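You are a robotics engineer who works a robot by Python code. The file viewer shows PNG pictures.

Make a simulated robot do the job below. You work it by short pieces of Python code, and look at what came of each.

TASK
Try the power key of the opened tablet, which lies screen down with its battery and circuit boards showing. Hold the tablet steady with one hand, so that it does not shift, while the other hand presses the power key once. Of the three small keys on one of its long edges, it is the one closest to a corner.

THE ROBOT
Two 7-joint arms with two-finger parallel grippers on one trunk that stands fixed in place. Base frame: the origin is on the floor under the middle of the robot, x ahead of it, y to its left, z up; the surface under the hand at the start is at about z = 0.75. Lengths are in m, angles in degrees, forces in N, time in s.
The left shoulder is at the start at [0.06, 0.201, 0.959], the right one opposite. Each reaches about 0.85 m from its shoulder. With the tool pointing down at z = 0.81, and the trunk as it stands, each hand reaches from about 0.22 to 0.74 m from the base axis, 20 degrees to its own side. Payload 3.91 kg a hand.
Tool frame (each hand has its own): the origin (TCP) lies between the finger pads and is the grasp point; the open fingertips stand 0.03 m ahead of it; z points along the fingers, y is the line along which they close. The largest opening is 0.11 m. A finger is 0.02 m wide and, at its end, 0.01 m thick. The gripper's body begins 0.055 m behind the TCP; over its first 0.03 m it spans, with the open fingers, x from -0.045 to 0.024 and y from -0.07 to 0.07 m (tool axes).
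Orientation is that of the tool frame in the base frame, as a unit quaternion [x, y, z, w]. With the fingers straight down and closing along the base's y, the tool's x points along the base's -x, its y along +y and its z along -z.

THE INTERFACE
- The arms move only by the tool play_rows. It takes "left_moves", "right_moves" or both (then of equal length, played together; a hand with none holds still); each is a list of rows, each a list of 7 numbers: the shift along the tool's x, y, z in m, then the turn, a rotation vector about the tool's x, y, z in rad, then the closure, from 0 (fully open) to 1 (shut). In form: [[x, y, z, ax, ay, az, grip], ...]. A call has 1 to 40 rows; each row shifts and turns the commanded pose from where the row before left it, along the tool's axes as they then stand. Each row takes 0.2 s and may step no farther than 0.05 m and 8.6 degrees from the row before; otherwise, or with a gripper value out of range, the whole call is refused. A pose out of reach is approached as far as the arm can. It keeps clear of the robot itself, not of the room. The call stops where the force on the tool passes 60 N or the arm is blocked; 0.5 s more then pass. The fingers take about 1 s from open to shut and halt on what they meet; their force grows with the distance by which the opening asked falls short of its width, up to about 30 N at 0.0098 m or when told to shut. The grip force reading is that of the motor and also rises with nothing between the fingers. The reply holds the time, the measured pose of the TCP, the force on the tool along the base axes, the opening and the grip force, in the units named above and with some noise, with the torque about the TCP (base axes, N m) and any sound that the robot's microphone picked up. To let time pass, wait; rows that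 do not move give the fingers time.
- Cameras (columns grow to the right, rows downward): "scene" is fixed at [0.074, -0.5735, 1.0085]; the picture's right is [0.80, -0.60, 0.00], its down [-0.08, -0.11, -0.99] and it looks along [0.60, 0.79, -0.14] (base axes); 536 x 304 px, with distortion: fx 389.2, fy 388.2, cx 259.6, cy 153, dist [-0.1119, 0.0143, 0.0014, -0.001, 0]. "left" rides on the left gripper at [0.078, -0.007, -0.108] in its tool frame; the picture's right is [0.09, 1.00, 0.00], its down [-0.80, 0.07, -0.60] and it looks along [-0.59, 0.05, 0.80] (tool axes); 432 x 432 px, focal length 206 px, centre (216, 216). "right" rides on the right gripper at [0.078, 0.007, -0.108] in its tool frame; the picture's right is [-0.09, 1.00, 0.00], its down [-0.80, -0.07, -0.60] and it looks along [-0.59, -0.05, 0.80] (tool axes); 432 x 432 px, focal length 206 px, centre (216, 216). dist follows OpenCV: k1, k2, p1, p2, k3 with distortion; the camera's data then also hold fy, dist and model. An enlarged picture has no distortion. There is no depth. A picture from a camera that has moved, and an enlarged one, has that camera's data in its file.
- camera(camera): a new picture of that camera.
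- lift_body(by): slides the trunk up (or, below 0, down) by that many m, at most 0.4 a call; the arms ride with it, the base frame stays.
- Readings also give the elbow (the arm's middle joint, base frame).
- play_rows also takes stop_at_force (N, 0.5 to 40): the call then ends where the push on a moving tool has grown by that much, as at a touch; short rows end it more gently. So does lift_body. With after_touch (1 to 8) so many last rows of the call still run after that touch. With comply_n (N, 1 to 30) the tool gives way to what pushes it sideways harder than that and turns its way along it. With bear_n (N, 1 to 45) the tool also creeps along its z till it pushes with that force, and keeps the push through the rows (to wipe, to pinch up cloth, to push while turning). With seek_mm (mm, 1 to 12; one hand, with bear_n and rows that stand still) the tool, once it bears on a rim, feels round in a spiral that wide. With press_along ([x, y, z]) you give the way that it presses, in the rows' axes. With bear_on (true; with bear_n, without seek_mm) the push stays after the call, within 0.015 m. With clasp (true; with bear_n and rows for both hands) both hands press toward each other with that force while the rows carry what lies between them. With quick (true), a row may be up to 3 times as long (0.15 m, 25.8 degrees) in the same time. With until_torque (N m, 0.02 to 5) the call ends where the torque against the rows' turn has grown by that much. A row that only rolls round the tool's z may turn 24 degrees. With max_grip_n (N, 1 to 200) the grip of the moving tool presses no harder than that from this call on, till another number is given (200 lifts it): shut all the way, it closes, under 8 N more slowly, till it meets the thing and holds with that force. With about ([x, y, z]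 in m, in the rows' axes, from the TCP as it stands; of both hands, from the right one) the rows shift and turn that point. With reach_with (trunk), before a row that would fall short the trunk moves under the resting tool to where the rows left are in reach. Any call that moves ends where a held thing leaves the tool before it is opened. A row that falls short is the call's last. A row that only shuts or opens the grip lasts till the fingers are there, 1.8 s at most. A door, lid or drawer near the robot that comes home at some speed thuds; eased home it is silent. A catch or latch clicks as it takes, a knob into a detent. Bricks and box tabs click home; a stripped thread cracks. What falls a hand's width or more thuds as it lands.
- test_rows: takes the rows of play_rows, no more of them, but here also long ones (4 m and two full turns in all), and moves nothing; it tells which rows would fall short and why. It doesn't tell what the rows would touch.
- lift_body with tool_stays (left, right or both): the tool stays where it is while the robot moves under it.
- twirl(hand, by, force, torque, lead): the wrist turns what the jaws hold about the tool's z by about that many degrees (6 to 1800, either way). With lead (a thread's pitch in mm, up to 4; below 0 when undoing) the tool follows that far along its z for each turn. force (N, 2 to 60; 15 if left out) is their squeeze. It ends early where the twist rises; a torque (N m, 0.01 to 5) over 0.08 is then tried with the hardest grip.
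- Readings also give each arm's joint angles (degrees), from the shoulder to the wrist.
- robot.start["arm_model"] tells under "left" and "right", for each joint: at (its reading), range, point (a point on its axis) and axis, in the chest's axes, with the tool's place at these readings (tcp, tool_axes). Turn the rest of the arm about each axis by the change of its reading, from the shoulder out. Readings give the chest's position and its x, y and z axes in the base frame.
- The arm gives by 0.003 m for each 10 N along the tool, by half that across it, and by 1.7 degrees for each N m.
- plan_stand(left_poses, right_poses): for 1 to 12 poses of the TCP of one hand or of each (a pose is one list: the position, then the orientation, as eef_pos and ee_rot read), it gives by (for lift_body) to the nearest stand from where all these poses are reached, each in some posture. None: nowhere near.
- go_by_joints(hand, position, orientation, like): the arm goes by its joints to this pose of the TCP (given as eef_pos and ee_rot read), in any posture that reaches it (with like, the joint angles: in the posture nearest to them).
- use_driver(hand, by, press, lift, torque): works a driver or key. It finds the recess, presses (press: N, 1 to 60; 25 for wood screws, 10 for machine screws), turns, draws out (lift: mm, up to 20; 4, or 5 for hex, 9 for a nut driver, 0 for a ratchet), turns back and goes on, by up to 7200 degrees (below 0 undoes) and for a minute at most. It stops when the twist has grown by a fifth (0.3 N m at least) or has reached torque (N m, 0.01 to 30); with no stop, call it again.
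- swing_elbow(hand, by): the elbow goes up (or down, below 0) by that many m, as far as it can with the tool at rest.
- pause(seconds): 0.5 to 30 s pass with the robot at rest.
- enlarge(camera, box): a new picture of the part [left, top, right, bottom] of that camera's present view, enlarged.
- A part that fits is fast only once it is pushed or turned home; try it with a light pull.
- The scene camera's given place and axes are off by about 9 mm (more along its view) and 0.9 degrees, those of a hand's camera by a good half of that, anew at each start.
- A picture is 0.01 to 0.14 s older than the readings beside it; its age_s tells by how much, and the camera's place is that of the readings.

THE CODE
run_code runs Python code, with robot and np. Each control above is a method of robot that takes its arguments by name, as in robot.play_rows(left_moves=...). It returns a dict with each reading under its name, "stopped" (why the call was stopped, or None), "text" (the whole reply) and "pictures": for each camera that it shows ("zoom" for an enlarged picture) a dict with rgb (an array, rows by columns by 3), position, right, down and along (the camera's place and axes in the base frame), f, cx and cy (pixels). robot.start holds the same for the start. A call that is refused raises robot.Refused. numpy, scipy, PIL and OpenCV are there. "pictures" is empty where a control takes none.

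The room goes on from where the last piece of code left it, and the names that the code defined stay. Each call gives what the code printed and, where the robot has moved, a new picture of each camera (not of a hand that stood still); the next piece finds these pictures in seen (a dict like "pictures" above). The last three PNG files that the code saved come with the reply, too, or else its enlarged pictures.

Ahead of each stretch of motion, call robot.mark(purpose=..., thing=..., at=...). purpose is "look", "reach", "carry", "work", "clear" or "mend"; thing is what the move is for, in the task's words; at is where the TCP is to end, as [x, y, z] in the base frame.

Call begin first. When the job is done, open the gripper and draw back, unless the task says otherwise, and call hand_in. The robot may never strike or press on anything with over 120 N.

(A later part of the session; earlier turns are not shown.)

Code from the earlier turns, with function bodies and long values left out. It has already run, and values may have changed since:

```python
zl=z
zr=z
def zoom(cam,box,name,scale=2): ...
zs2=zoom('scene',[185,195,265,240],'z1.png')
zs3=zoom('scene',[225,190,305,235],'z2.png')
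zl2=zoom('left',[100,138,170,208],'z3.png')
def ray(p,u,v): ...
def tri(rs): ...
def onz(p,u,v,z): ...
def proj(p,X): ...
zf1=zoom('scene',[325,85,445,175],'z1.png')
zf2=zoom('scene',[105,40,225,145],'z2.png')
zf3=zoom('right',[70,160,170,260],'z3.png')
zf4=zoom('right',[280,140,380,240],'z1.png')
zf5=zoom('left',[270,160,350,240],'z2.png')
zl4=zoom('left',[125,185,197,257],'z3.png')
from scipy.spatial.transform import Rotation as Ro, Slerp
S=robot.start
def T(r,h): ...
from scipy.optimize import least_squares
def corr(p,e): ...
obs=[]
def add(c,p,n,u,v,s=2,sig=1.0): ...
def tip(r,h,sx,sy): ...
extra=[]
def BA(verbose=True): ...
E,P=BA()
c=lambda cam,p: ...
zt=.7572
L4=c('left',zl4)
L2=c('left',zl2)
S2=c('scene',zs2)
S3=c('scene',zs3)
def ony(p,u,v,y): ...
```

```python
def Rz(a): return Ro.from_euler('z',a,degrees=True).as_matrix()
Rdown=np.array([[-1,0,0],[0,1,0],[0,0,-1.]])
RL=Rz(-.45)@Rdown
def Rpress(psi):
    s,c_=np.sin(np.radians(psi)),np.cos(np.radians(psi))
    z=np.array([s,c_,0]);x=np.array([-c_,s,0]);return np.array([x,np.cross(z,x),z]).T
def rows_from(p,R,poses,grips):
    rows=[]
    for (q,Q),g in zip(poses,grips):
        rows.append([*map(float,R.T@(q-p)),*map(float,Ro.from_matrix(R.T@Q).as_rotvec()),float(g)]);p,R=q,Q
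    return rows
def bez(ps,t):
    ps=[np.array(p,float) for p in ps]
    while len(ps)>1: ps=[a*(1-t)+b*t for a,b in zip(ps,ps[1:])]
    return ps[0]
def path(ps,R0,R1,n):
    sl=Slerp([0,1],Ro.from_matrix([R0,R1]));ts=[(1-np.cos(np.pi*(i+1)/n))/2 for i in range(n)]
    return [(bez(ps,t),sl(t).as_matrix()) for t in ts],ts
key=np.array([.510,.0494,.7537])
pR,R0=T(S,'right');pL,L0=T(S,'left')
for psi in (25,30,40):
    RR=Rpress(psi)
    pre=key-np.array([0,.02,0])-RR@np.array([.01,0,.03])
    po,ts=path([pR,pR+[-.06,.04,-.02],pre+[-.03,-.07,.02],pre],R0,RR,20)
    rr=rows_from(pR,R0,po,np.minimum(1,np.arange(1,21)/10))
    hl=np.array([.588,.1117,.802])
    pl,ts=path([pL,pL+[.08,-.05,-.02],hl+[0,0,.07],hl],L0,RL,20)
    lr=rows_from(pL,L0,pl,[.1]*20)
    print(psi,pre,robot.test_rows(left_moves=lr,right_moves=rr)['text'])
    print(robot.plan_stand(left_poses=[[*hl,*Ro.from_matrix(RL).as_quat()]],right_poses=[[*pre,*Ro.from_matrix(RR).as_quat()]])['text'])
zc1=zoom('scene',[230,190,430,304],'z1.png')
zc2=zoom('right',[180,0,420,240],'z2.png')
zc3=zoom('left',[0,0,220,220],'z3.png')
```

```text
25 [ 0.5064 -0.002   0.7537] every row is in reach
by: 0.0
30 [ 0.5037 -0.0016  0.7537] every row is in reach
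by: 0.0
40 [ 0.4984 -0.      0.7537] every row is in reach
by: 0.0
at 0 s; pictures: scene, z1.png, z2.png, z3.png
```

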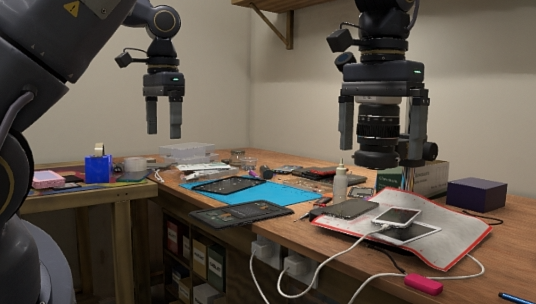

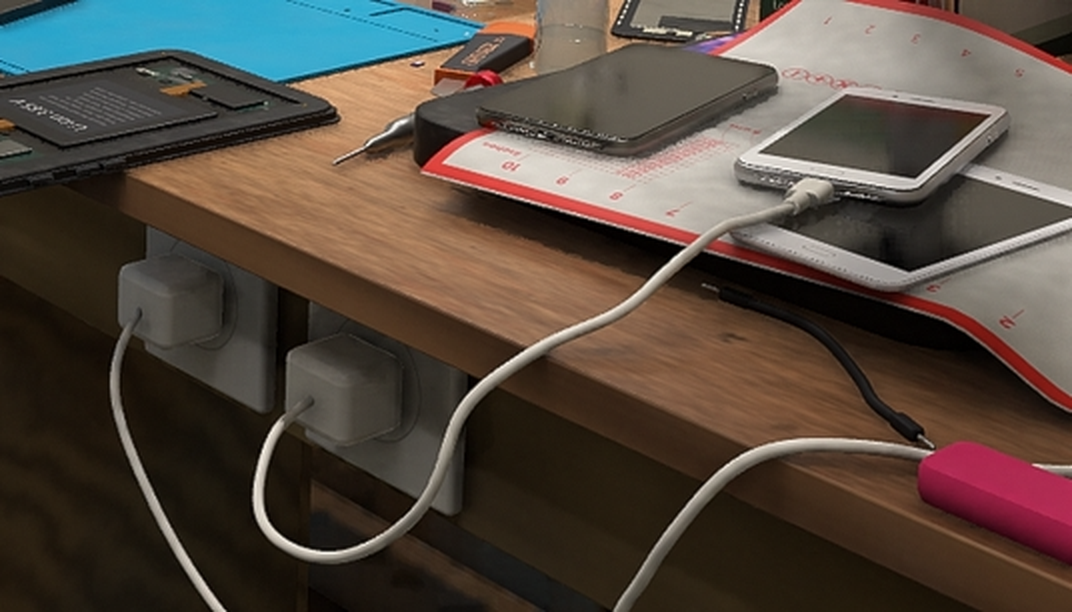

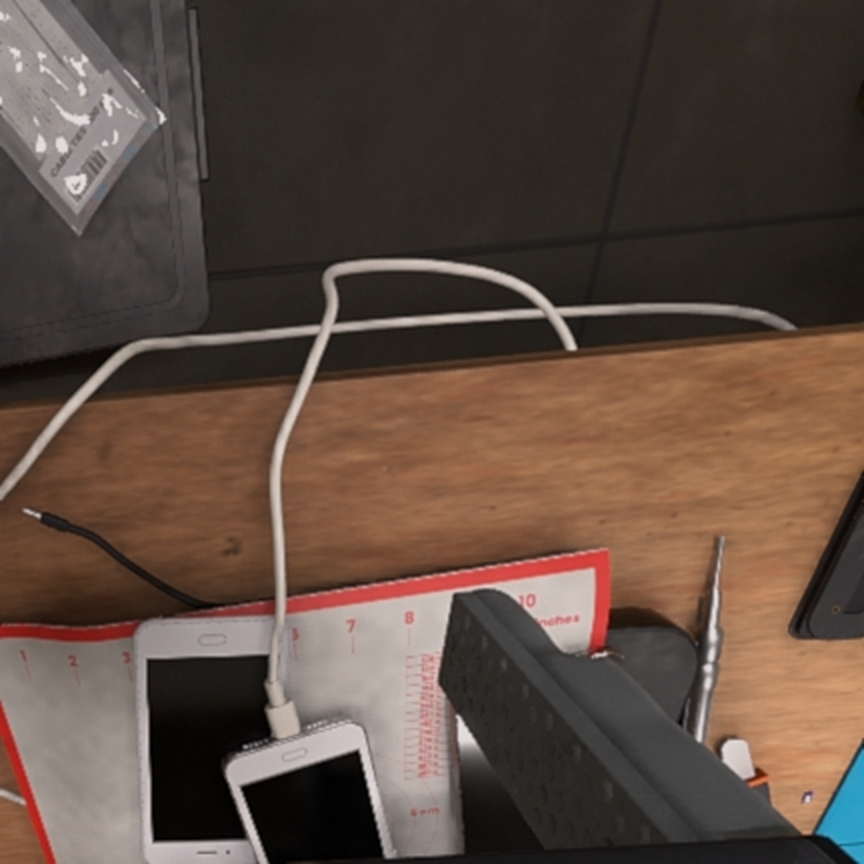

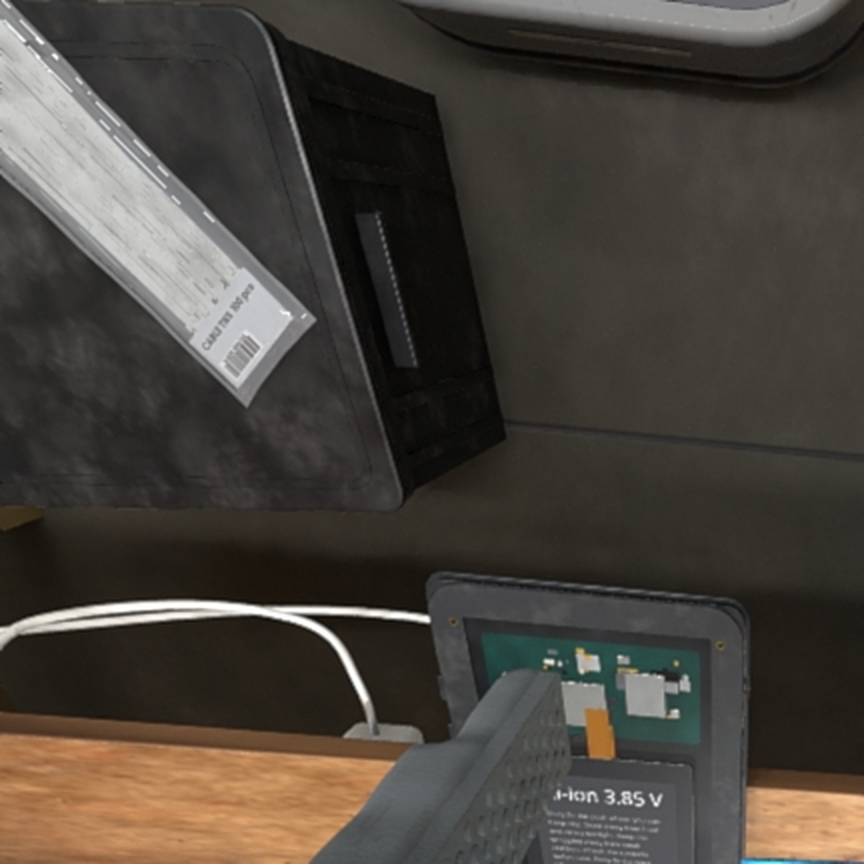

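```python
C1,C2,C3=c('scene',zc1),c('right',zc2),c('left',zc3)
print('bag',tri([ray(C2,165/2,119/2),ray(C3,316/2,320/2)]))
def dens(pl,n=20):
    pl=np.array(pl,float);return np.concatenate([np.linspace(a,b,n) for a,b in zip(pl,pl[1:])])
sc=dens([(640,295),(545,345),(470,400),(440,475),(400,530),(330,557),(280,540),(258,490),(272,435),(305,405)])
for u,v in [(300,395),(328,320),(330,272),(400,263),(480,272),(540,300),(570,345)]:
    b=min((tri([ray(C2,u/2,v/2),ray(C1,a/2,b_/2)]) for a,b_ in sc),key=lambda t:t[1][0]);print(b)
AM=S['arm_model']
def fk(h,q):
    m=AM[h];Rr=np.eye(3);t=np.zeros(3);pts=[]
    for i in range(7):
        p=np.array(m['point'][i]);a=np.array(m['axis'][i]);a/=np.linalg.norm(a)
        pts.append(Rr@p+t)
        Q=Ro.from_rotvec(a*np.radians(q[i]-m['at'][i])).as_matrix()
        t=t+Rr@(p-Q@p);Rr=Rr@Q
    ch=np.array(S['chest position'])
    return Rr@m['tcp']+t+ch,Rr@np.array(m['tool_axes']).T,np.array(pts)+ch
def ik(h,q,p,R):
    q=np.array(q,float)
    for _ in range(20):
        def e(q):
            a,B,_=fk(h,q);return np.r_[p-a,.3*Ro.from_matrix(R@B.T).as_rotvec()]
        e0=e(q);J=np.array([(e(q+np.eye(7)[i]*.01)-e0)/.01 for i in range(7)]).T
        q-=np.linalg.pinv(J)@e0
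    return q
RR=Rpress(30)
pre=key-np.array([0,.015,0])-RR@np.array([.01,0,.03])
po,ts=path([pR,pR+[-.05,.05,-.04],pre+[-.035,-.06,.03],pre],R0,RR,20)
q=S['right_joint angles']
box=np.array([[x,y,z] for x in(-.047,.03) for y in(-.07,.07) for z in(-.055,-.12)]+[[x,y,.03] for x in(-.01,.01) for y in(-.01,.01)])
for p,R in po:
    q=ik('right',q,p,R);_,_,pts=fk('right',q);B=p+box@R.T
    print(p,np.round(q),'elb',pts[3],'wr',pts[5],'clr',np.round(np.hypot(np.maximum(0,.55-B[:,0]),np.maximum(0,B[:,2]-.75)).min(),3))
print(B)
```

```text
bag (array([ 0.4323, -0.2025,  0.3113]), [0.0001, 0.0001])
(array([ 0.5539, -0.1715,  0.7536]), [0.0001, 0.0001])
(array([ 0.5326, -0.1595,  0.7367]), [0.0002, 0.0002])
(array([ 0.5192, -0.1533,  0.7064]), [0.0, 0.0])
(array([ 0.5206, -0.1161,  0.6695]), [0.0001, 0.0001])
(array([ 0.528 , -0.0751,  0.6527]), [0.0002, 0.0002])
(array([ 0.5406, -0.0472,  0.6565]), [0.0, 0.0])
(array([ 0.5597, -0.0304,  0.6591]), [0.0, 0.0])
[ 0.5688 -0.2268  0.9554] [-13.  38. -15.  66. -10.  78.   4.] elb [ 0.2642 -0.2472  1.2258] wr [ 0.5687 -0.2287  1.1603] clr 0.175
[ 0.566  -0.2239  0.953 ] [-13.  37. -15.  67.  -9.  76.   4.] elb [ 0.2609 -0.2504  1.2278] wr [ 0.5644 -0.2315  1.1579] clr 0.173
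[ 0.5615 -0.2189  0.9488] [-12.  36. -14.  70.  -7.  74.   4.] elb [ 0.2556 -0.2556  1.2306] wr [ 0.5572 -0.2359  1.153 ] clr 0.168
[ 0.5554 -0.2115  0.9423] [-11.  35. -13.  73.  -5.  71.   4.] elb [ 0.2489 -0.2624  1.2339] wr [ 0.5472 -0.2412  1.145 ] clr 0.161
[ 0.5479 -0.2016  0.9332] [ -9.  33. -12.  78.  -1.  66.   3.] elb [ 0.2416 -0.2705  1.2369] wr [ 0.5347 -0.2467  1.1327] clr 0.152
[ 0.5394 -0.1889  0.9213] [ -7.  31. -10.  83.   3.  61.   2.] elb [ 0.2348 -0.2796  1.2388] wr [ 0.52   -0.2516  1.1155] clr 0.14
[ 0.5303 -0.1735  0.9066] [-4. 30. -7. 89.  9. 54. -1.] elb [ 0.23   -0.2895  1.2388] wr [ 0.5037 -0.2551  1.0928] clr 0.126
[ 0.5211 -0.1559  0.8896] [-0. 30. -4. 95. 16. 47. -6.] elb [ 0.229  -0.3009  1.2356] wr [ 0.4863 -0.2566  1.0647] clr 0.111
[ 0.5124 -0.1364  0.8708] [  5.  31.   2. 100.  25.  40. -14.] elb [ 0.2332 -0.3154  1.2273] wr [ 0.4689 -0.2556  1.0318] clr 0.095
[ 0.5048 -0.1159  0.8511] [ 12.  34.   9. 105.  36.  33. -24.] elb [ 0.2429 -0.3357  1.211 ] wr [ 0.4523 -0.2518  0.9953] clr 0.08
[ 0.4988 -0.0952  0.8317] [ 21.  39.  19. 109.  47.  27. -37.] elb [ 0.2568 -0.3646  1.1818] wr [ 0.4373 -0.2455  0.9569] clr 0.066
[ 0.4946 -0.0752  0.8134] [ 31.  47.  31. 111.  56.  20. -52.] elb [ 0.2705 -0.4017  1.1338] wr [ 0.4246 -0.2369  0.9183] clr 0.052
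[ 0.4925 -0.0567  0.7972] [ 41.  58.  42. 112.  63.  14. -66.] elb [ 0.2777 -0.4388  1.0646] wr [ 0.4147 -0.2267  0.8814] clr 0.042
[ 0.4922 -0.0403  0.7836] [ 48.  71.  50. 112.  66.   8. -78.] elb [ 0.2745 -0.4625  0.9847] wr [ 0.4077 -0.2157  0.8478] clr 0.04
[ 0.4935 -0.0265  0.7729] [ 52.  82.  55. 111.  66.   5. -85.] elb [ 0.2655 -0.4672  0.9161] wr [ 0.4033 -0.2047  0.8187] clr 0.035
[ 0.4959 -0.0153  0.7649] [ 54.  89.  57. 109.  65.   5. -89.] elb [ 0.2577 -0.4614  0.8699] wr [ 0.4011 -0.1946  0.7949] clr 0.032
[ 0.4987 -0.0069  0.7595] [ 55.  94.  57. 107.  63.   7. -91.] elb [ 0.2532 -0.4534  0.8416] wr [ 0.4005 -0.186   0.7766] clr 0.028
[ 0.5012 -0.0011  0.7561] [ 56.  97.  57. 106.  63.   9. -92.] elb [ 0.2511 -0.4465  0.825 ] wr [ 0.4007 -0.1796  0.7637] clr 0.025
[0.503  0.0023 0.7543] [ 56.  99.  57. 105.  62.  11. -92.] elb [ 0.2504 -0.4421  0.8163] wr [ 0.4011 -0.1755  0.7561] clr 0.023
[0.5037 0.0034 0.7537] [ 55.  99.  57. 104.  62.  11. -92.] elb [ 0.2502 -0.4406  0.8135] wr [ 0.4013 -0.1742  0.7536] clr 0.023
[[ 0.5169 -0.0677  0.6837]
 [ 0.4844 -0.124   0.6837]
 [ 0.5169 -0.0677  0.8237]
 [ 0.4844 -0.124   0.8237]
 [ 0.4502 -0.0292  0.6837]
 [ 0.4177 -0.0855  0.6837]
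 [ 0.4502 -0.0292  0.8237]
 [ 0.4177 -0.0855  0.8237]
 [ 0.5273  0.0244  0.7437]
 [ 0.5273  0.0244  0.7637]
 [ 0.51    0.0344  0.7437]
 [ 0.51    0.0344  0.7637]]
at 0 s; pictures: none, as the robot has not moved
```

```python
hl=np.array([.588,.1117,.797])
pl,ts=path([pL,pL+[.08,-.05,-.02],hl+[0,0,.07],hl],L0,RL,20)
lr=rows_from(pL,L0,pl,[.1]*20)
rr=rows_from(pR,R0,po,np.minimum(1,np.arange(1,21)/10))
print(np.max([np.degrees(np.linalg.norm(r[3:6])) for r in rr]),robot.test_rows(left_moves=lr,right_moves=rr)['text'])
robot.mark(purpose='reach',thing='tablet',at=[float(v) for v in hl])
r1=robot.play_rows(left_moves=lr,right_moves=rr)
print(r1['text'])
```

```text
7.339989016775831 every row is in reach
time: 5.2
left_eef_pos: [0.5877, 0.1115, 0.7977]
left_ee_rot: [0.004, 1.0, -0.002, 0.0]
left_ft_force: [-0.5, -0.5, -0.1]
left_moment: [0.01, 0.01, 0.0]
left_width: 0.0988
left_gripper_force: 0.0
left_joint angles: [-10.9, 55.5, -0.5, 69.6, -22.1, 60.4, 22.0]
left_elbow: [0.3334, 0.2175, 1.158]
right_eef_pos: [0.4999, 0.0044, 0.7546]
right_ee_rot: [0.181, 0.684, 0.683, 0.183]
right_ft_force: [-0.6, -0.5, 0.1]
right_moment: [0.03, 0.0, -0.02]
right_width: 0.0
right_gripper_force: 23.7
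right_joint angles: [56.4, 100.4, 58.8, 105.3, 57.2, 9.3, -88.6]
right_elbow: [0.2407, -0.4405, 0.803]
left joints allow a turn about the tool's z of: [210.0, -190.0]
right joints allow a turn about the tool's z of: [270.0, -200.0]
trunk travel left (down, up): [-0.403, 0.187]
chest position: [0.0033, -0.0006, 0.9593]
chest axes: [[1.0, 0.0, -0.0024], [0.0, 1.0, 0.0004], [0.0024, -0.0004, 1.0]]
at 5 s; pictures: scene, right, left
```

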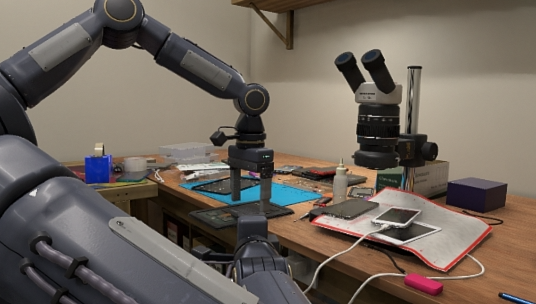

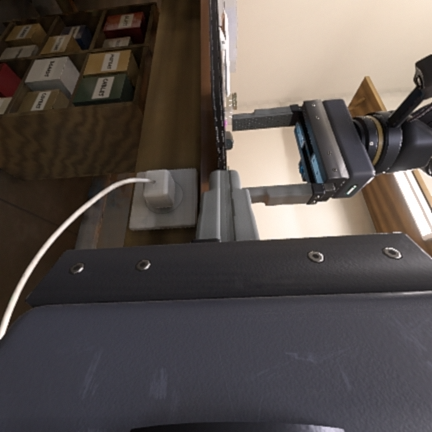

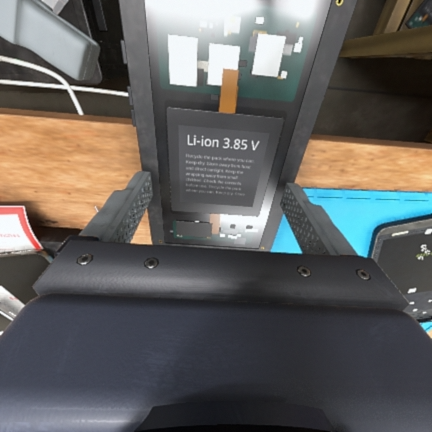

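```python
a1=zoom('left',[50,0,190,140],'z1.png')
a2=zoom('right',[180,100,290,210],'z2.png')
a3=zoom('left',[110,40,350,280],'z3.png')
print(a1['position'],a2['position'])
A1,A2,A3=c('left',a1),c('right',a2),c('left',a3)
for n in('k0','k1'):print(n,2*proj(A1,P[n]),2*proj(A2,P[n]))
p,R=T(r1,'right');e=p+R@[.01,0,.03];print(e,2*proj(A1,e),2*proj(A2,e))
p,R=T(r1,'left')
for sy in(-1,1):
    for w in (.0494,.0594):
        e=p+R@[.0,sy*w,.03];e[2]=.7572;print(e,2*proj(A3,e))
print(robot.camera(camera='right')['text'])
```

```text
[0.51   0.1045 0.9055] [ 0.3812 -0.051   0.7626]
k0 [435.3843 242.3951] [329.6672 397.8521]
k1 [456.0121 385.7772] [332.9789 475.1155]
[0.5061 0.0354 0.7545] [281.1064 247.0039] [334.1258 537.0831]
[0.5873 0.062  0.7572] [165.6722 496.9448]
[0.5872 0.052  0.7572] [119.2532 493.2314]
[0.5881 0.1608 0.7572] [608.6702 532.3832]
[0.5882 0.1708 0.7572] [651.9855 535.8483]
taken
at 5 s; pictures: z1.png, z2.png, z3.png
```

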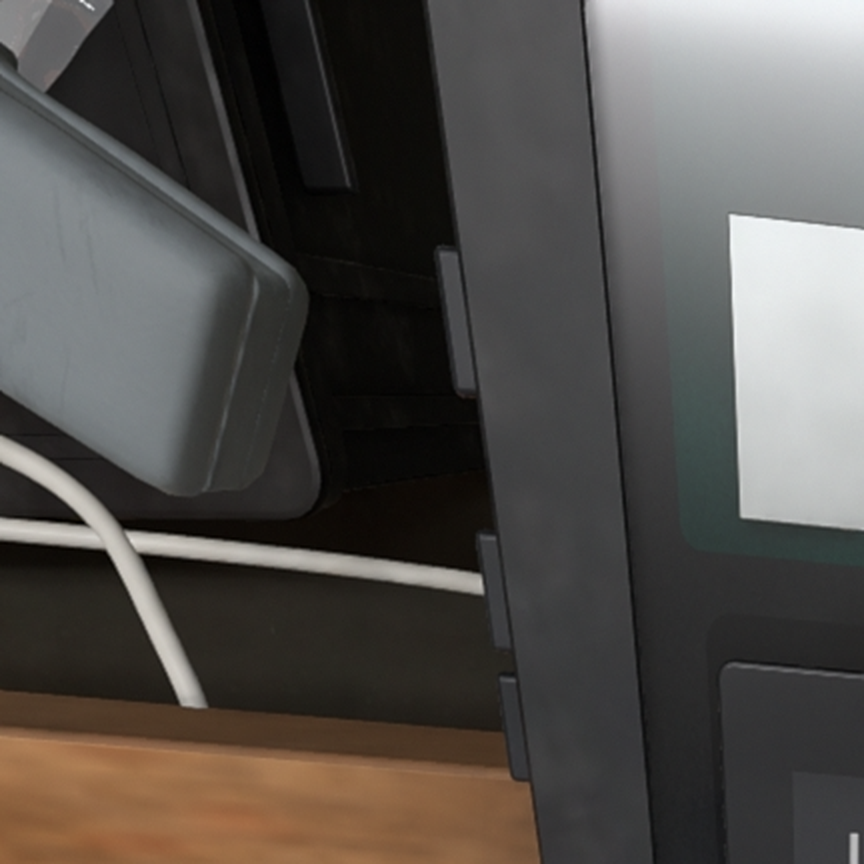

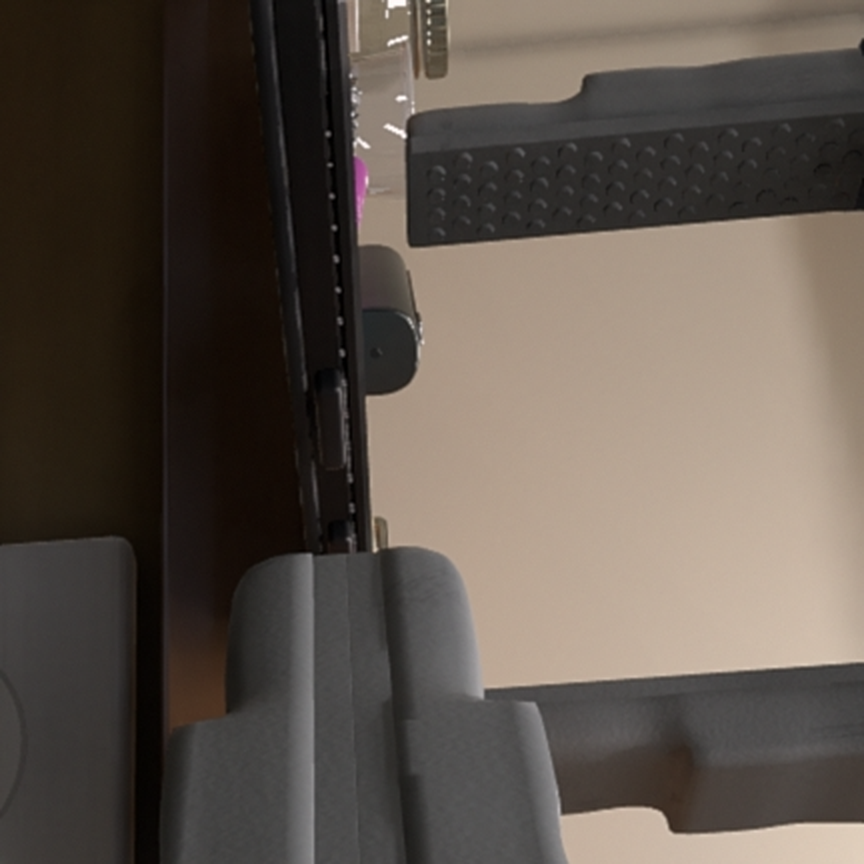

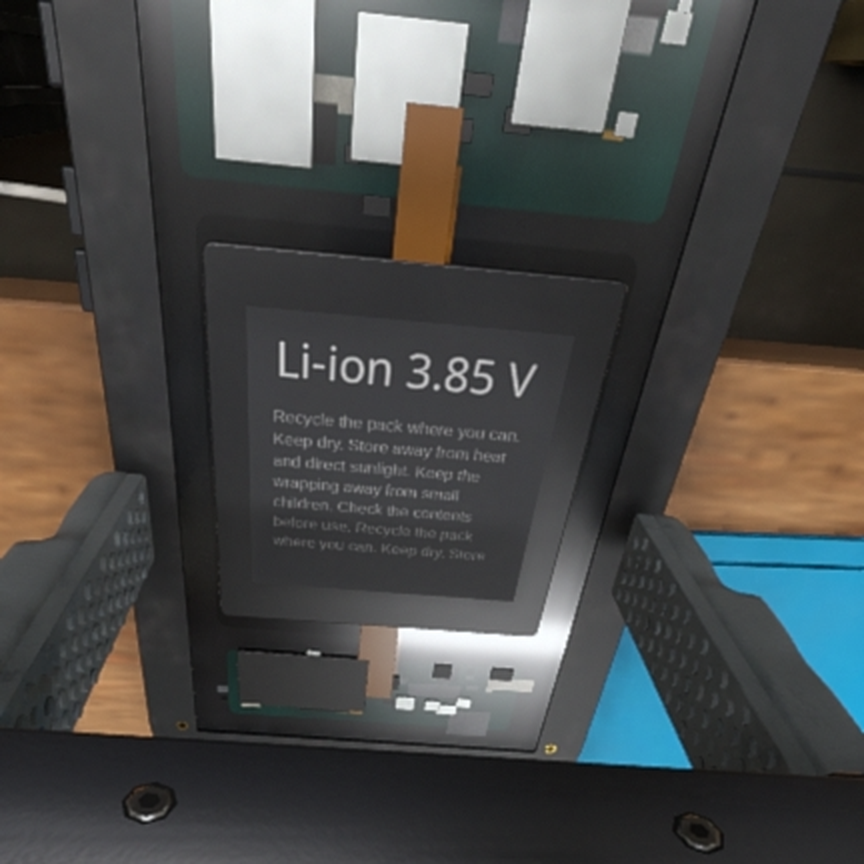

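```python
add('left',a3,'C',551,749);add('left',a3,'D',182,725)
add('left',a3,'f1',463,109,sig=1.5);add('left',a3,'f2',406,103,sig=1.5);add('left',a3,'bt',627,283,sig=2)
add('left',a1,'k0',436,246,sig=2);add('left',a1,'k1',456,396,sig=2)
add('right',a2,'k0',341,385,sig=4);add('right',a2,'k1',345,467,sig=3)
E,P=BA()
print('tip',tri([ray(c('left',a1),302/2,287/2),ray(c('right',a2),348/2,552/2)]))
robot.mark(purpose='work',thing='tablet',at=[.588,.1117,.7875])
r2=robot.play_rows(left_moves=[[0,0,.003,0,0,0,.1]]*2+[[0,0,.0015,0,0,0,.1]]+[[0,0,0,0,0,0,.1]]*6,bear_n=16,bear_on=True)
print(r2['text'])
```

```text
{'scene': array([ 0.0048,  0.0057,  0.0162,  0.0028,  0.0131, -0.0178]), 'left': array([-0.0013,  0.0008, -0.0006, -0.0027,  0.0026,  0.0017]), 'right': array([-0.0053,  0.0048,  0.0083,  0.003 , -0.0068, -0.0091])} [-0.0002  0.0007 -0.0007]
A [0.4798 0.0613 0.758 ] [0.0005 0.0004 0.0007]
B [0.4806 0.1636 0.7582] [0.0006 0.0005 0.0008]
C [0.6566 0.1623 0.7587] [0.0008 0.0004 0.0009]
D [0.6558 0.06   0.7584] [0.0007 0.0004 0.0009]
bt [0.5369 0.1509 0.7577] [0.0007 0.0005 0.001 ]
f1 [0.5131 0.1169 0.7577] [0.0006 0.0004 0.0009]
f2 [0.5129 0.1076 0.7578] [0.0006 0.0004 0.0009]
k0 [0.5046 0.0496 0.7559] [0.0006 0.0005 0.0006]
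k1 [0.5154 0.0494 0.7557] [0.0006 0.0005 0.0005]
sd [0.6215 0.004  0.7532] [0.0008 0.0008 0.0009]
[ 0.2 -0.  -0.1 -0.1 -0.   0.  -0.1 -0.1  0.5 -0.1  0.1 -0.   0.  -0.1
  0.1 -0.3  0.3  0.   0.1 -0.4 -0.2 -0.1 -0.2  0.1 -0.4 -0.1  0.2  0.1
  0.2 -0.3  0.3  0.4 -0.6  0.4 -0.3  0.3 -0.3  0.3 -0.3  0.3  0.5  0.1
 -0.3  0.1 -0.3 -0.6  0.3 -0.1  0.4 -0.2 -0.3  0.4 -0.4  0.5  0.2 -0.3
  0.1  0.2 -0.5 -0.5 -0.   0.4  0.6 -0.1 -0.4  0.   0.3  0.2  0.1  0.2
 -0.2  0.2 -0.5  0.2 -0.3  0.1  0.2  0.   0.5 -0.2  0.2  0.2  0.1 -0.2
  0.3 -0.6  0.   0.9 -0.   0.9]
tip (array([0.5089, 0.036 , 0.7554]), [0.0006, 0.0006])
time: 7.3
left_eef_pos: [0.5888, 0.1121, 0.7884]
left_ee_rot: [0.003, 1.0, 0.001, 0.001]
left_ft_force: [-4.2, 1.2, 15.1]
left_mean force: [-3.97, 1.4, 17.38]
left_still pressing with: 16
left_moment: [0.16, 0.19, 0.0]
left_width: 0.0987
left_gripper_force: 0.1
left_joint angles: [-10.8, 56.7, -0.9, 69.2, -22.2, 59.6, 22.2]
left_elbow: [0.3395, 0.2162, 1.1534]
right_eef_pos: [0.5015, 0.0025, 0.7553]
right_ee_rot: [0.181, 0.684, 0.683, 0.183]
right_ft_force: [-0.6, 0.4, 0.2]
right_mean force: [0.01, 0.0, 0.11]
right_moment: [0.0, -0.01, 0.01]
right_width: 0.0
right_gripper_force: 23.5
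right_joint angles: [56.4, 100.2, 58.7, 105.2, 57.2, 9.5, -88.4]
right_elbow: [0.243, -0.4425, 0.8047]
left joints allow a turn about the tool's z of: [210.0, -190.0]
trunk travel left (down, up): [-0.403, 0.187]
chest position: [0.0001, -0.0011, 0.959]
chest axes: [[1.0, 0.0, -0.001], [0.0, 1.0, 0.0006], [0.001, -0.0006, 1.0]]
at 7 s; pictures: scene, left
```

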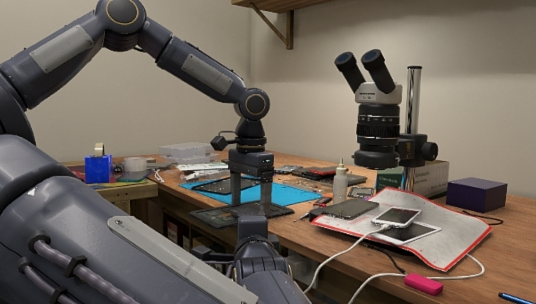

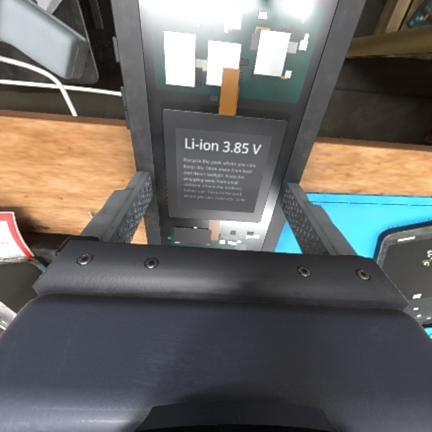

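```python
b1=zoom('left',[60,0,160,100],'z1.png')
b2=zoom('right',[180,110,280,210],'z2.png')
b3=zoom('scene',[180,170,310,245],'z3.png')
B1,B2=c('left',b1),c('right',b2)
print(b1['position'],b2['position'])
for n in('k0','k1'):print(n,2*proj(B1,P[n]),2*proj(B2,P[n]))
p,R=T(r2,'right');e=p+R@[.01,0,.03];print(e,2*proj(B1,e),2*proj(B2,e))
```

```text
[0.5098 0.1026 0.8957] [ 0.3799 -0.0526  0.7618]
k0 [480.9131 334.7482] [379.3704 339.3317]
k1 [514.1711 557.3681] [382.3984 426.8573]
[0.5077 0.0335 0.7552] [224.9275 375.176 ] [382.3405 523.6607]
at 7 s; pictures: z1.png, z2.png, z3.png
```

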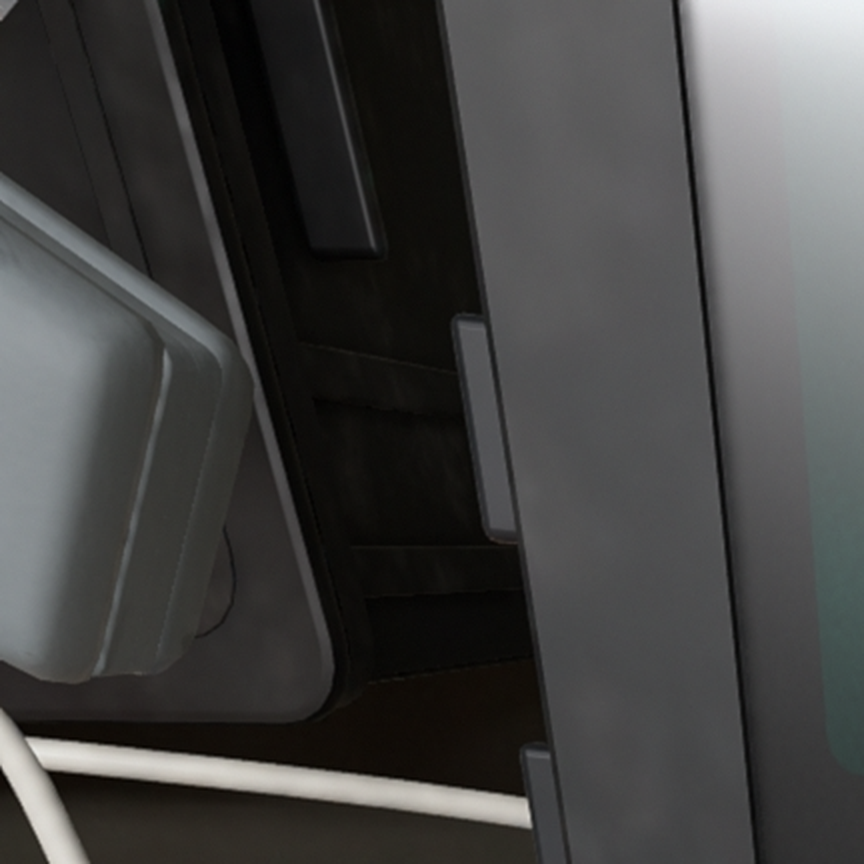

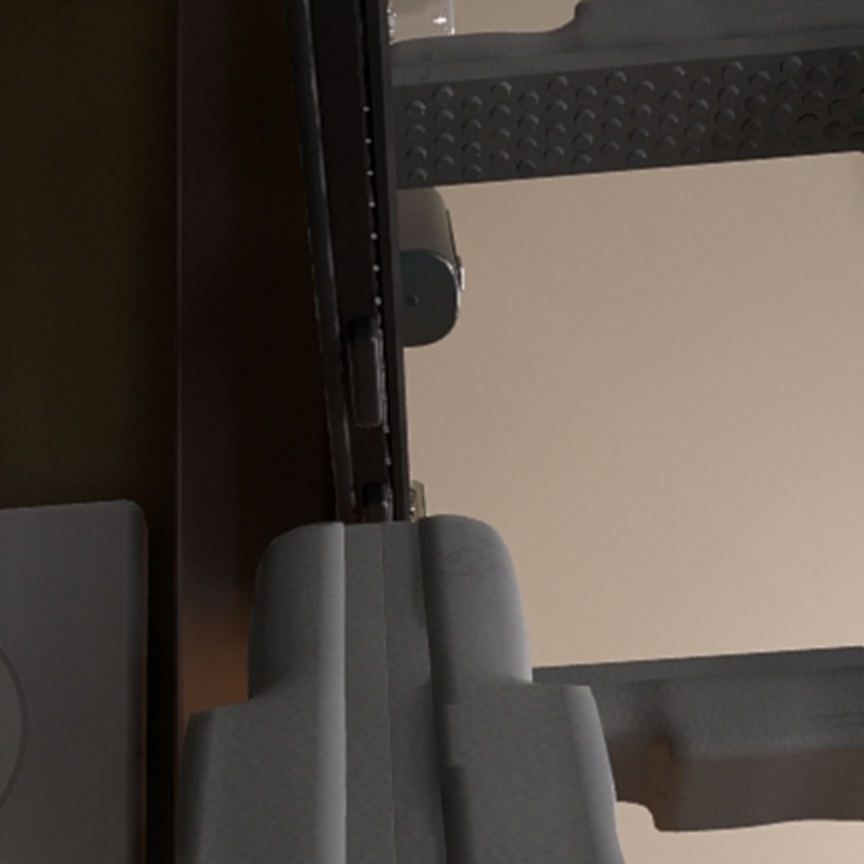

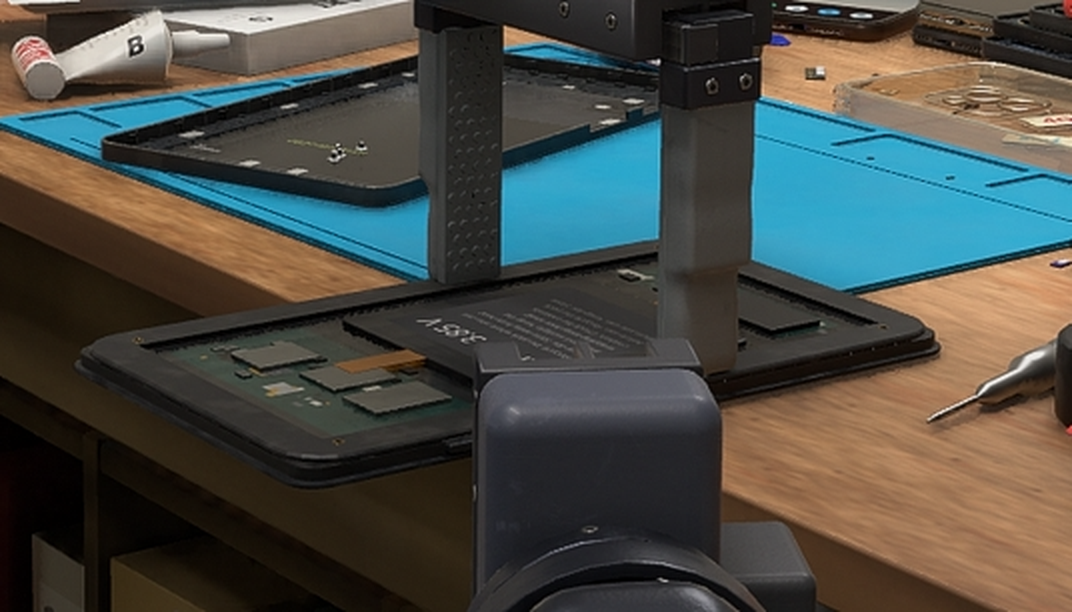

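```python
tp=tri([ray(B1,222/2,375/2),ray(B2,383/2,521/2)])[0]
k0=onz(B1,452/2,316/2,.7555);k1=onz(B1,486/2,540/2,.7555);kc=(k0+k1)/2
print(tp,k0,k1,kc-tp)
gap=kc[1]-tp[1];assert .012<gap<.017
p,R=T(r2,'right')
d=np.array([kc[0]-tp[0],gap-.003,-.0007])
steps=[d*.35,d*.35,d*.2,d*.1]+[np.array([0,.0005,0])]*17+[np.array([0,-.005,0]),np.array([-.002,-.01,0])]
rows=[[*map(float,R.T@s),0,0,0,1] for s in steps]
robot.mark(purpose='work',thing='power key',at=[float(v) for v in p+[d[0],gap+.0005,d[2]]])
r3=robot.play_rows(right_moves=rows,stop_at_force=6,after_touch=2)
print(r3['text'])
d1=zoom('left',[60,0,160,100],'z1.png')
d2=zoom('right',[180,110,280,210],'z2.png')
d3=zoom('scene',[180,170,310,245],'z3.png')
```

```text
[0.5076 0.0335 0.7554] [0.5038 0.0479 0.7555] [0.5146 0.0477 0.7555] [0.0016 0.0143 0.0001]
time: 12.8
left_eef_pos: [0.5891, 0.1121, 0.7884]
left_ee_rot: [0.003, 1.0, 0.001, 0.002]
left_ft_force: [-0.5, 0.6, 16.4]
left_still pressing with: 16
left_moment: [0.15, 0.18, 0.0]
left_width: 0.0987
left_gripper_force: 0.1
left_joint angles: [-10.8, 56.6, -0.9, 69.3, -22.3, 59.5, 22.3]
left_elbow: [0.3367, 0.2135, 1.152]
right_eef_pos: [0.5017, 0.0031, 0.7556]
right_ee_rot: [0.181, 0.683, 0.683, 0.183]
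right_ft_force: [-0.6, -0.3, -0.4]
right_moment: [0.01, 0.06, 0.02]
right_width: 0.0
right_gripper_force: 23.7
right_joint angles: [56.5, 100.6, 58.8, 105.2, 56.6, 9.2, -88.1]
right_elbow: [0.2434, -0.4405, 0.8044]
right joints allow a turn about the tool's z of: [270.0, -200.0]
a touch in row 21; it went on from row 22
trunk travel left (down, up): [-0.403, 0.187]
chest position: [0.0003, -0.0011, 0.959]
chest axes: [[1.0, 0.0001, -0.0013], [-0.0001, 1.0, 0.0006], [0.0013, -0.0006, 1.0]]
heard: click, click
at 13 s; pictures: scene, z1.png, z2.png, z3.png
```

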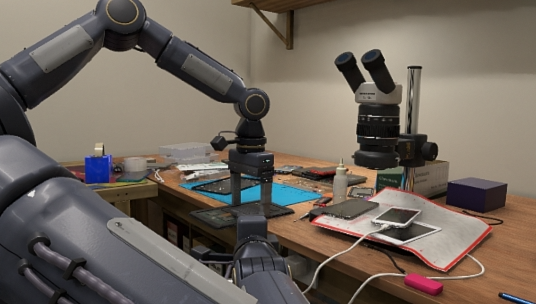

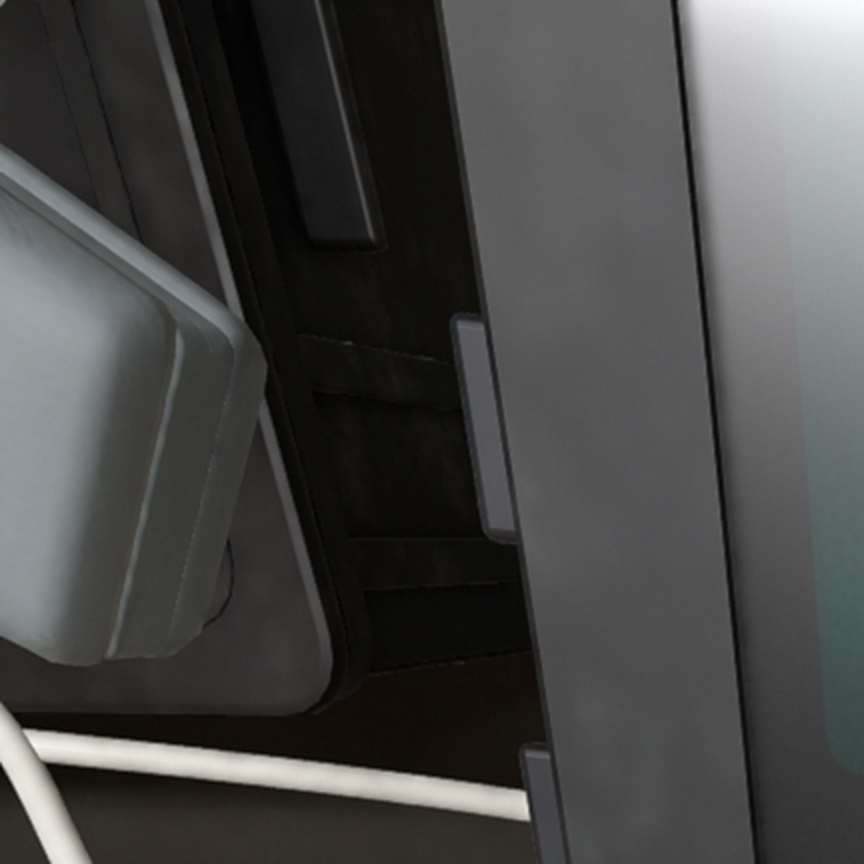

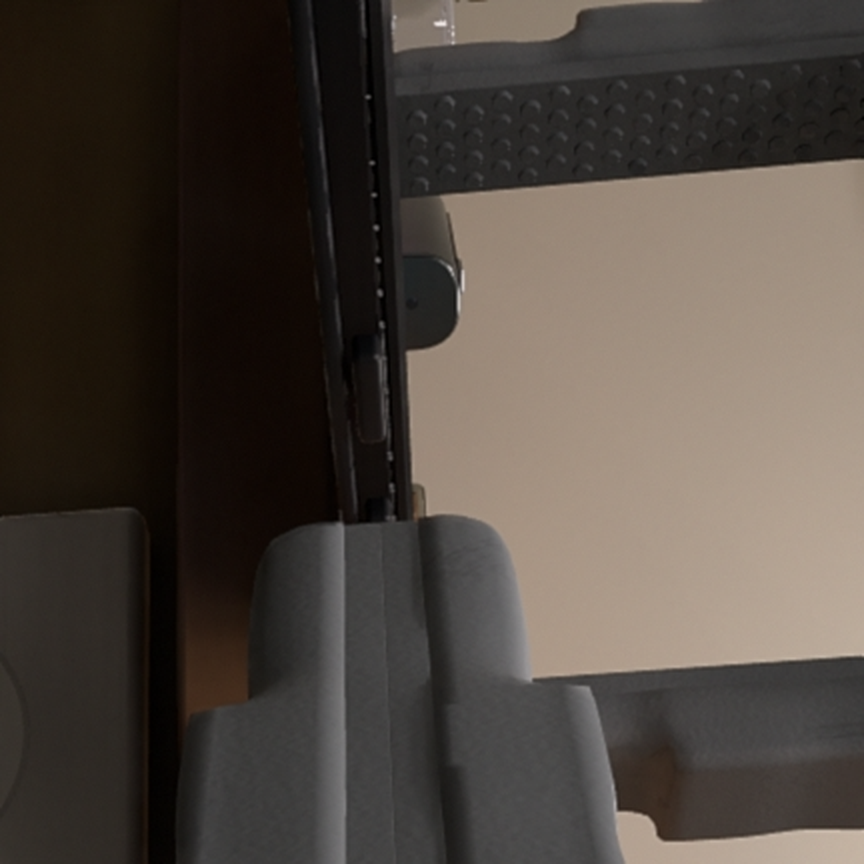

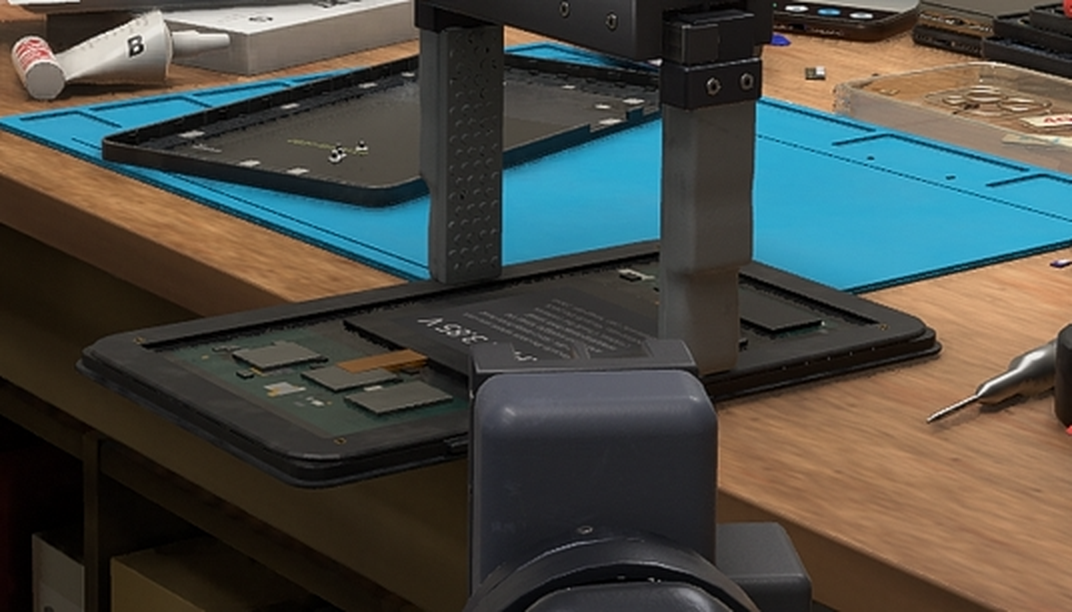

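```python
p,R=T(r3,'right');pl_,Rl=T(r3,'left')
up=np.array([.003,.005,.010,.02,.027,.025,.014,.006])
lr=[[*map(float,Rl.T@np.array([0,0,u])),0,0,0,(.1 if i<4 else 0)] for i,u in enumerate(up)]
D=np.array([-.035,-.075,.05]);w=np.array([.05,.11,.16,.18,.18,.16,.11,.05])
gr=[1,.8,.6,.4,.2,0,0,0]
rr=[[*map(float,R.T@(D*a)),0,0,0,g] for a,g in zip(w,gr)]
t=robot.test_rows(left_moves=lr,right_moves=rr)['text'];print(t)
assert 'every row' in t
robot.mark(purpose='clear',thing='tablet',at=[float(v) for v in pl_+[0,0,up.sum()]])
r4=robot.play_rows(left_moves=lr,right_moves=rr)
print(r4['text'])
e1=zoom('scene',[180,170,310,245],'z1.png')
e2=zoom('scene',[185,195,265,240],'z2.png')
import cv2
g0=cv2.cvtColor(zs2['rgb'],cv2.COLOR_RGB2GRAY);g1=cv2.cvtColor(e2['rgb'],cv2.COLOR_RGB2GRAY)
pts=np.float32([[238,199.5],[73,116],[502,39],[270,176],[315,100]]).reshape(-1,1,2)
q,_,_=cv2.calcOpticalFlowPyrLK(g0,g1,pts,None)
print('shift mm',(q-pts).reshape(-1,2)*.82/e2['f']*1000)
```

```text
every row is in reach
time: 15.4
left_eef_pos: [0.5867, 0.1116, 0.8917]
left_ee_rot: [0.004, 1.0, -0.001, 0.001]
left_ft_force: [0.4, 0.6, -0.1]
left_moment: [0.02, -0.01, 0.0]
left_width: 0.1101
left_gripper_force: 0.1
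left_joint angles: [-14.1, 48.7, 0.0, 64.6, -20.4, 72.9, 20.7]
left_elbow: [0.3061, 0.2199, 1.188]
right_eef_pos: [0.467, -0.071, 0.8055]
right_ee_rot: [0.182, 0.684, 0.682, 0.181]
right_ft_force: [-0.3, 0.0, -0.1]
right_moment: [-0.01, 0.03, -0.02]
right_width: 0.1094
right_gripper_force: 0.1
right_joint angles: [65.3, 83.5, 57.6, 116.7, 57.1, 15.5, -79.5]
right_elbow: [0.1992, -0.5016, 0.8885]
left joints allow a turn about the tool's z of: [210.0, -190.0]
right joints allow a turn about the tool's z of: [260.0, -210.0]
trunk travel left (down, up): [-0.403, 0.187]
chest position: [0.0024, -0.0005, 0.9578]
chest axes: [[1.0, 0.0, -0.0022], [0.0, 1.0, 0.0007], [0.0022, -0.0007, 1.0]]
shift mm [[-27.7801  64.2788]
 [-68.2804 -21.0339]
 [-22.7613  -9.8044]
 [112.069   52.0636]
 [  0.5205  -0.0763]]
at 15 s; pictures: scene, right, left, z1.png, z2.png
```

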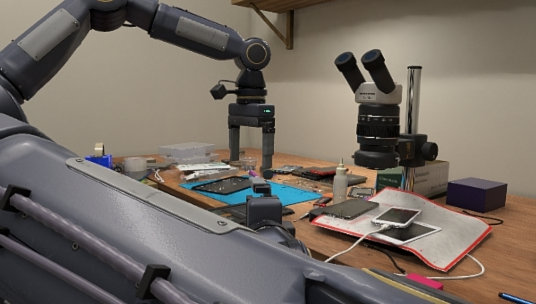

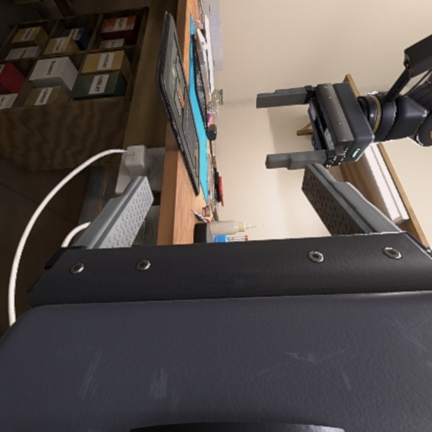

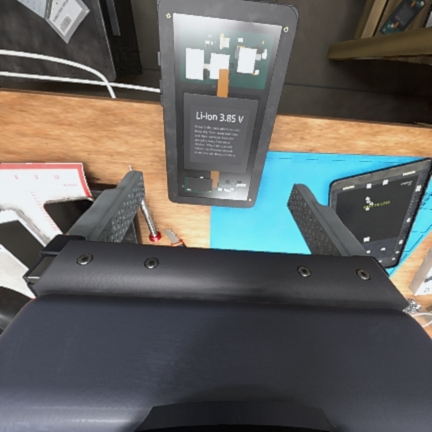

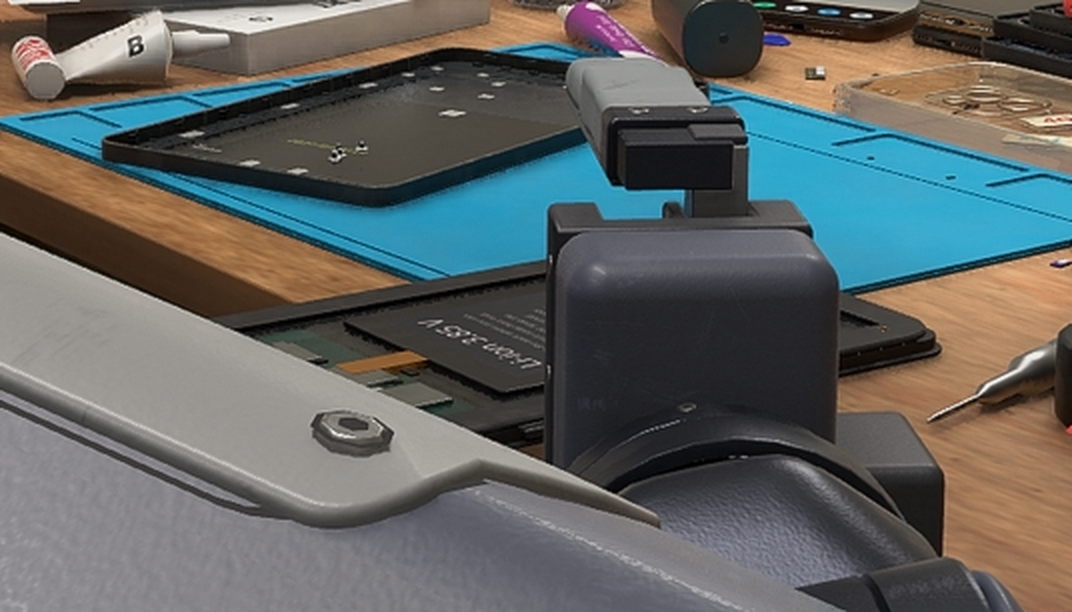

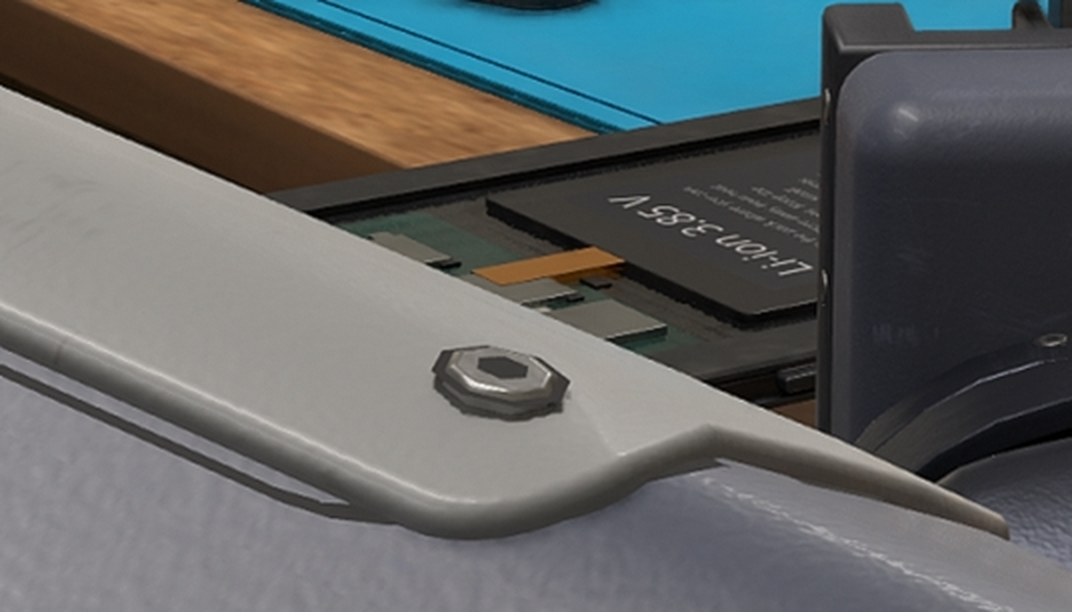

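```python
f1=zoom('left',[120,0,336,216],'z1.png');F=c('left',f1)
rgb=f1['rgb'].astype(float);yel=np.maximum(0,(rgb[...,0]+rgb[...,1])/2-rgb[...,2]-8)
for n in 'ABCD':
    u,v=np.round(proj(F,P[n])).astype(int);w=yel[v-7:v+8,u-7:u+8];yy,xx=np.mgrid[v-7:v+8,u-7:u+8]
    X=onz(F,(w*xx).sum()/w.sum()+.5,(w*yy).sum()/w.sum()+.5,P[n][2]);print(n,np.round((X-P[n])*1000,1))
```

```text
A [0.7 0.1 0. ]
B [ 0.1 -0.1  0. ]
C [-0.   0.6  0. ]
D [0.1 0.4 0. ]
at 15 s; pictures: z1.png
```

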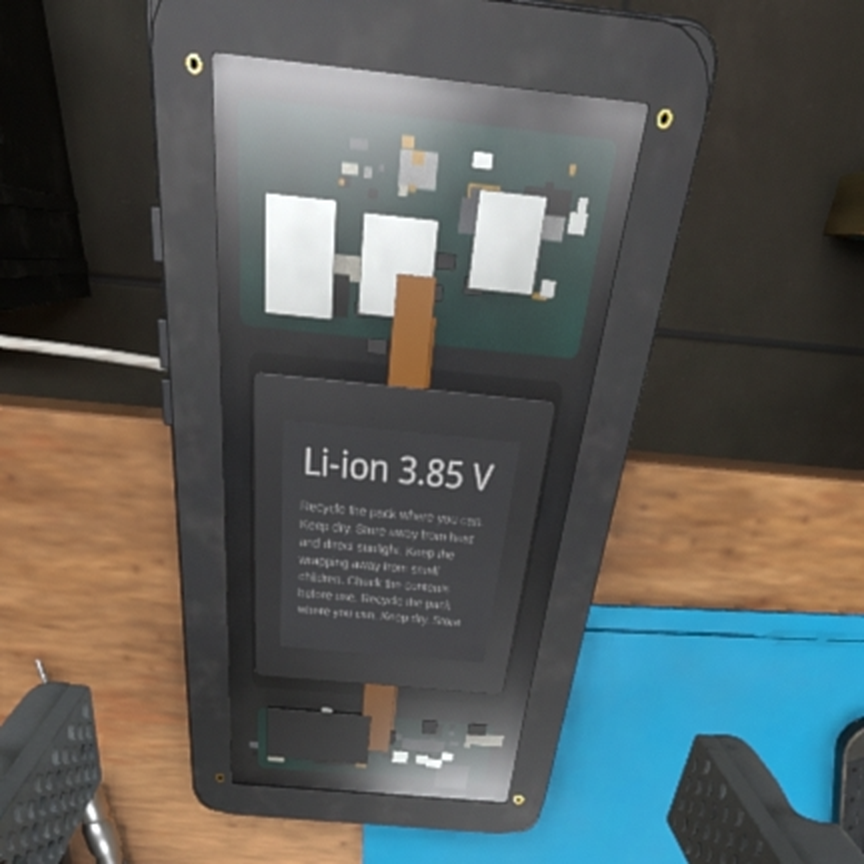

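Request:
hand_in()

```text
Handed in.
```

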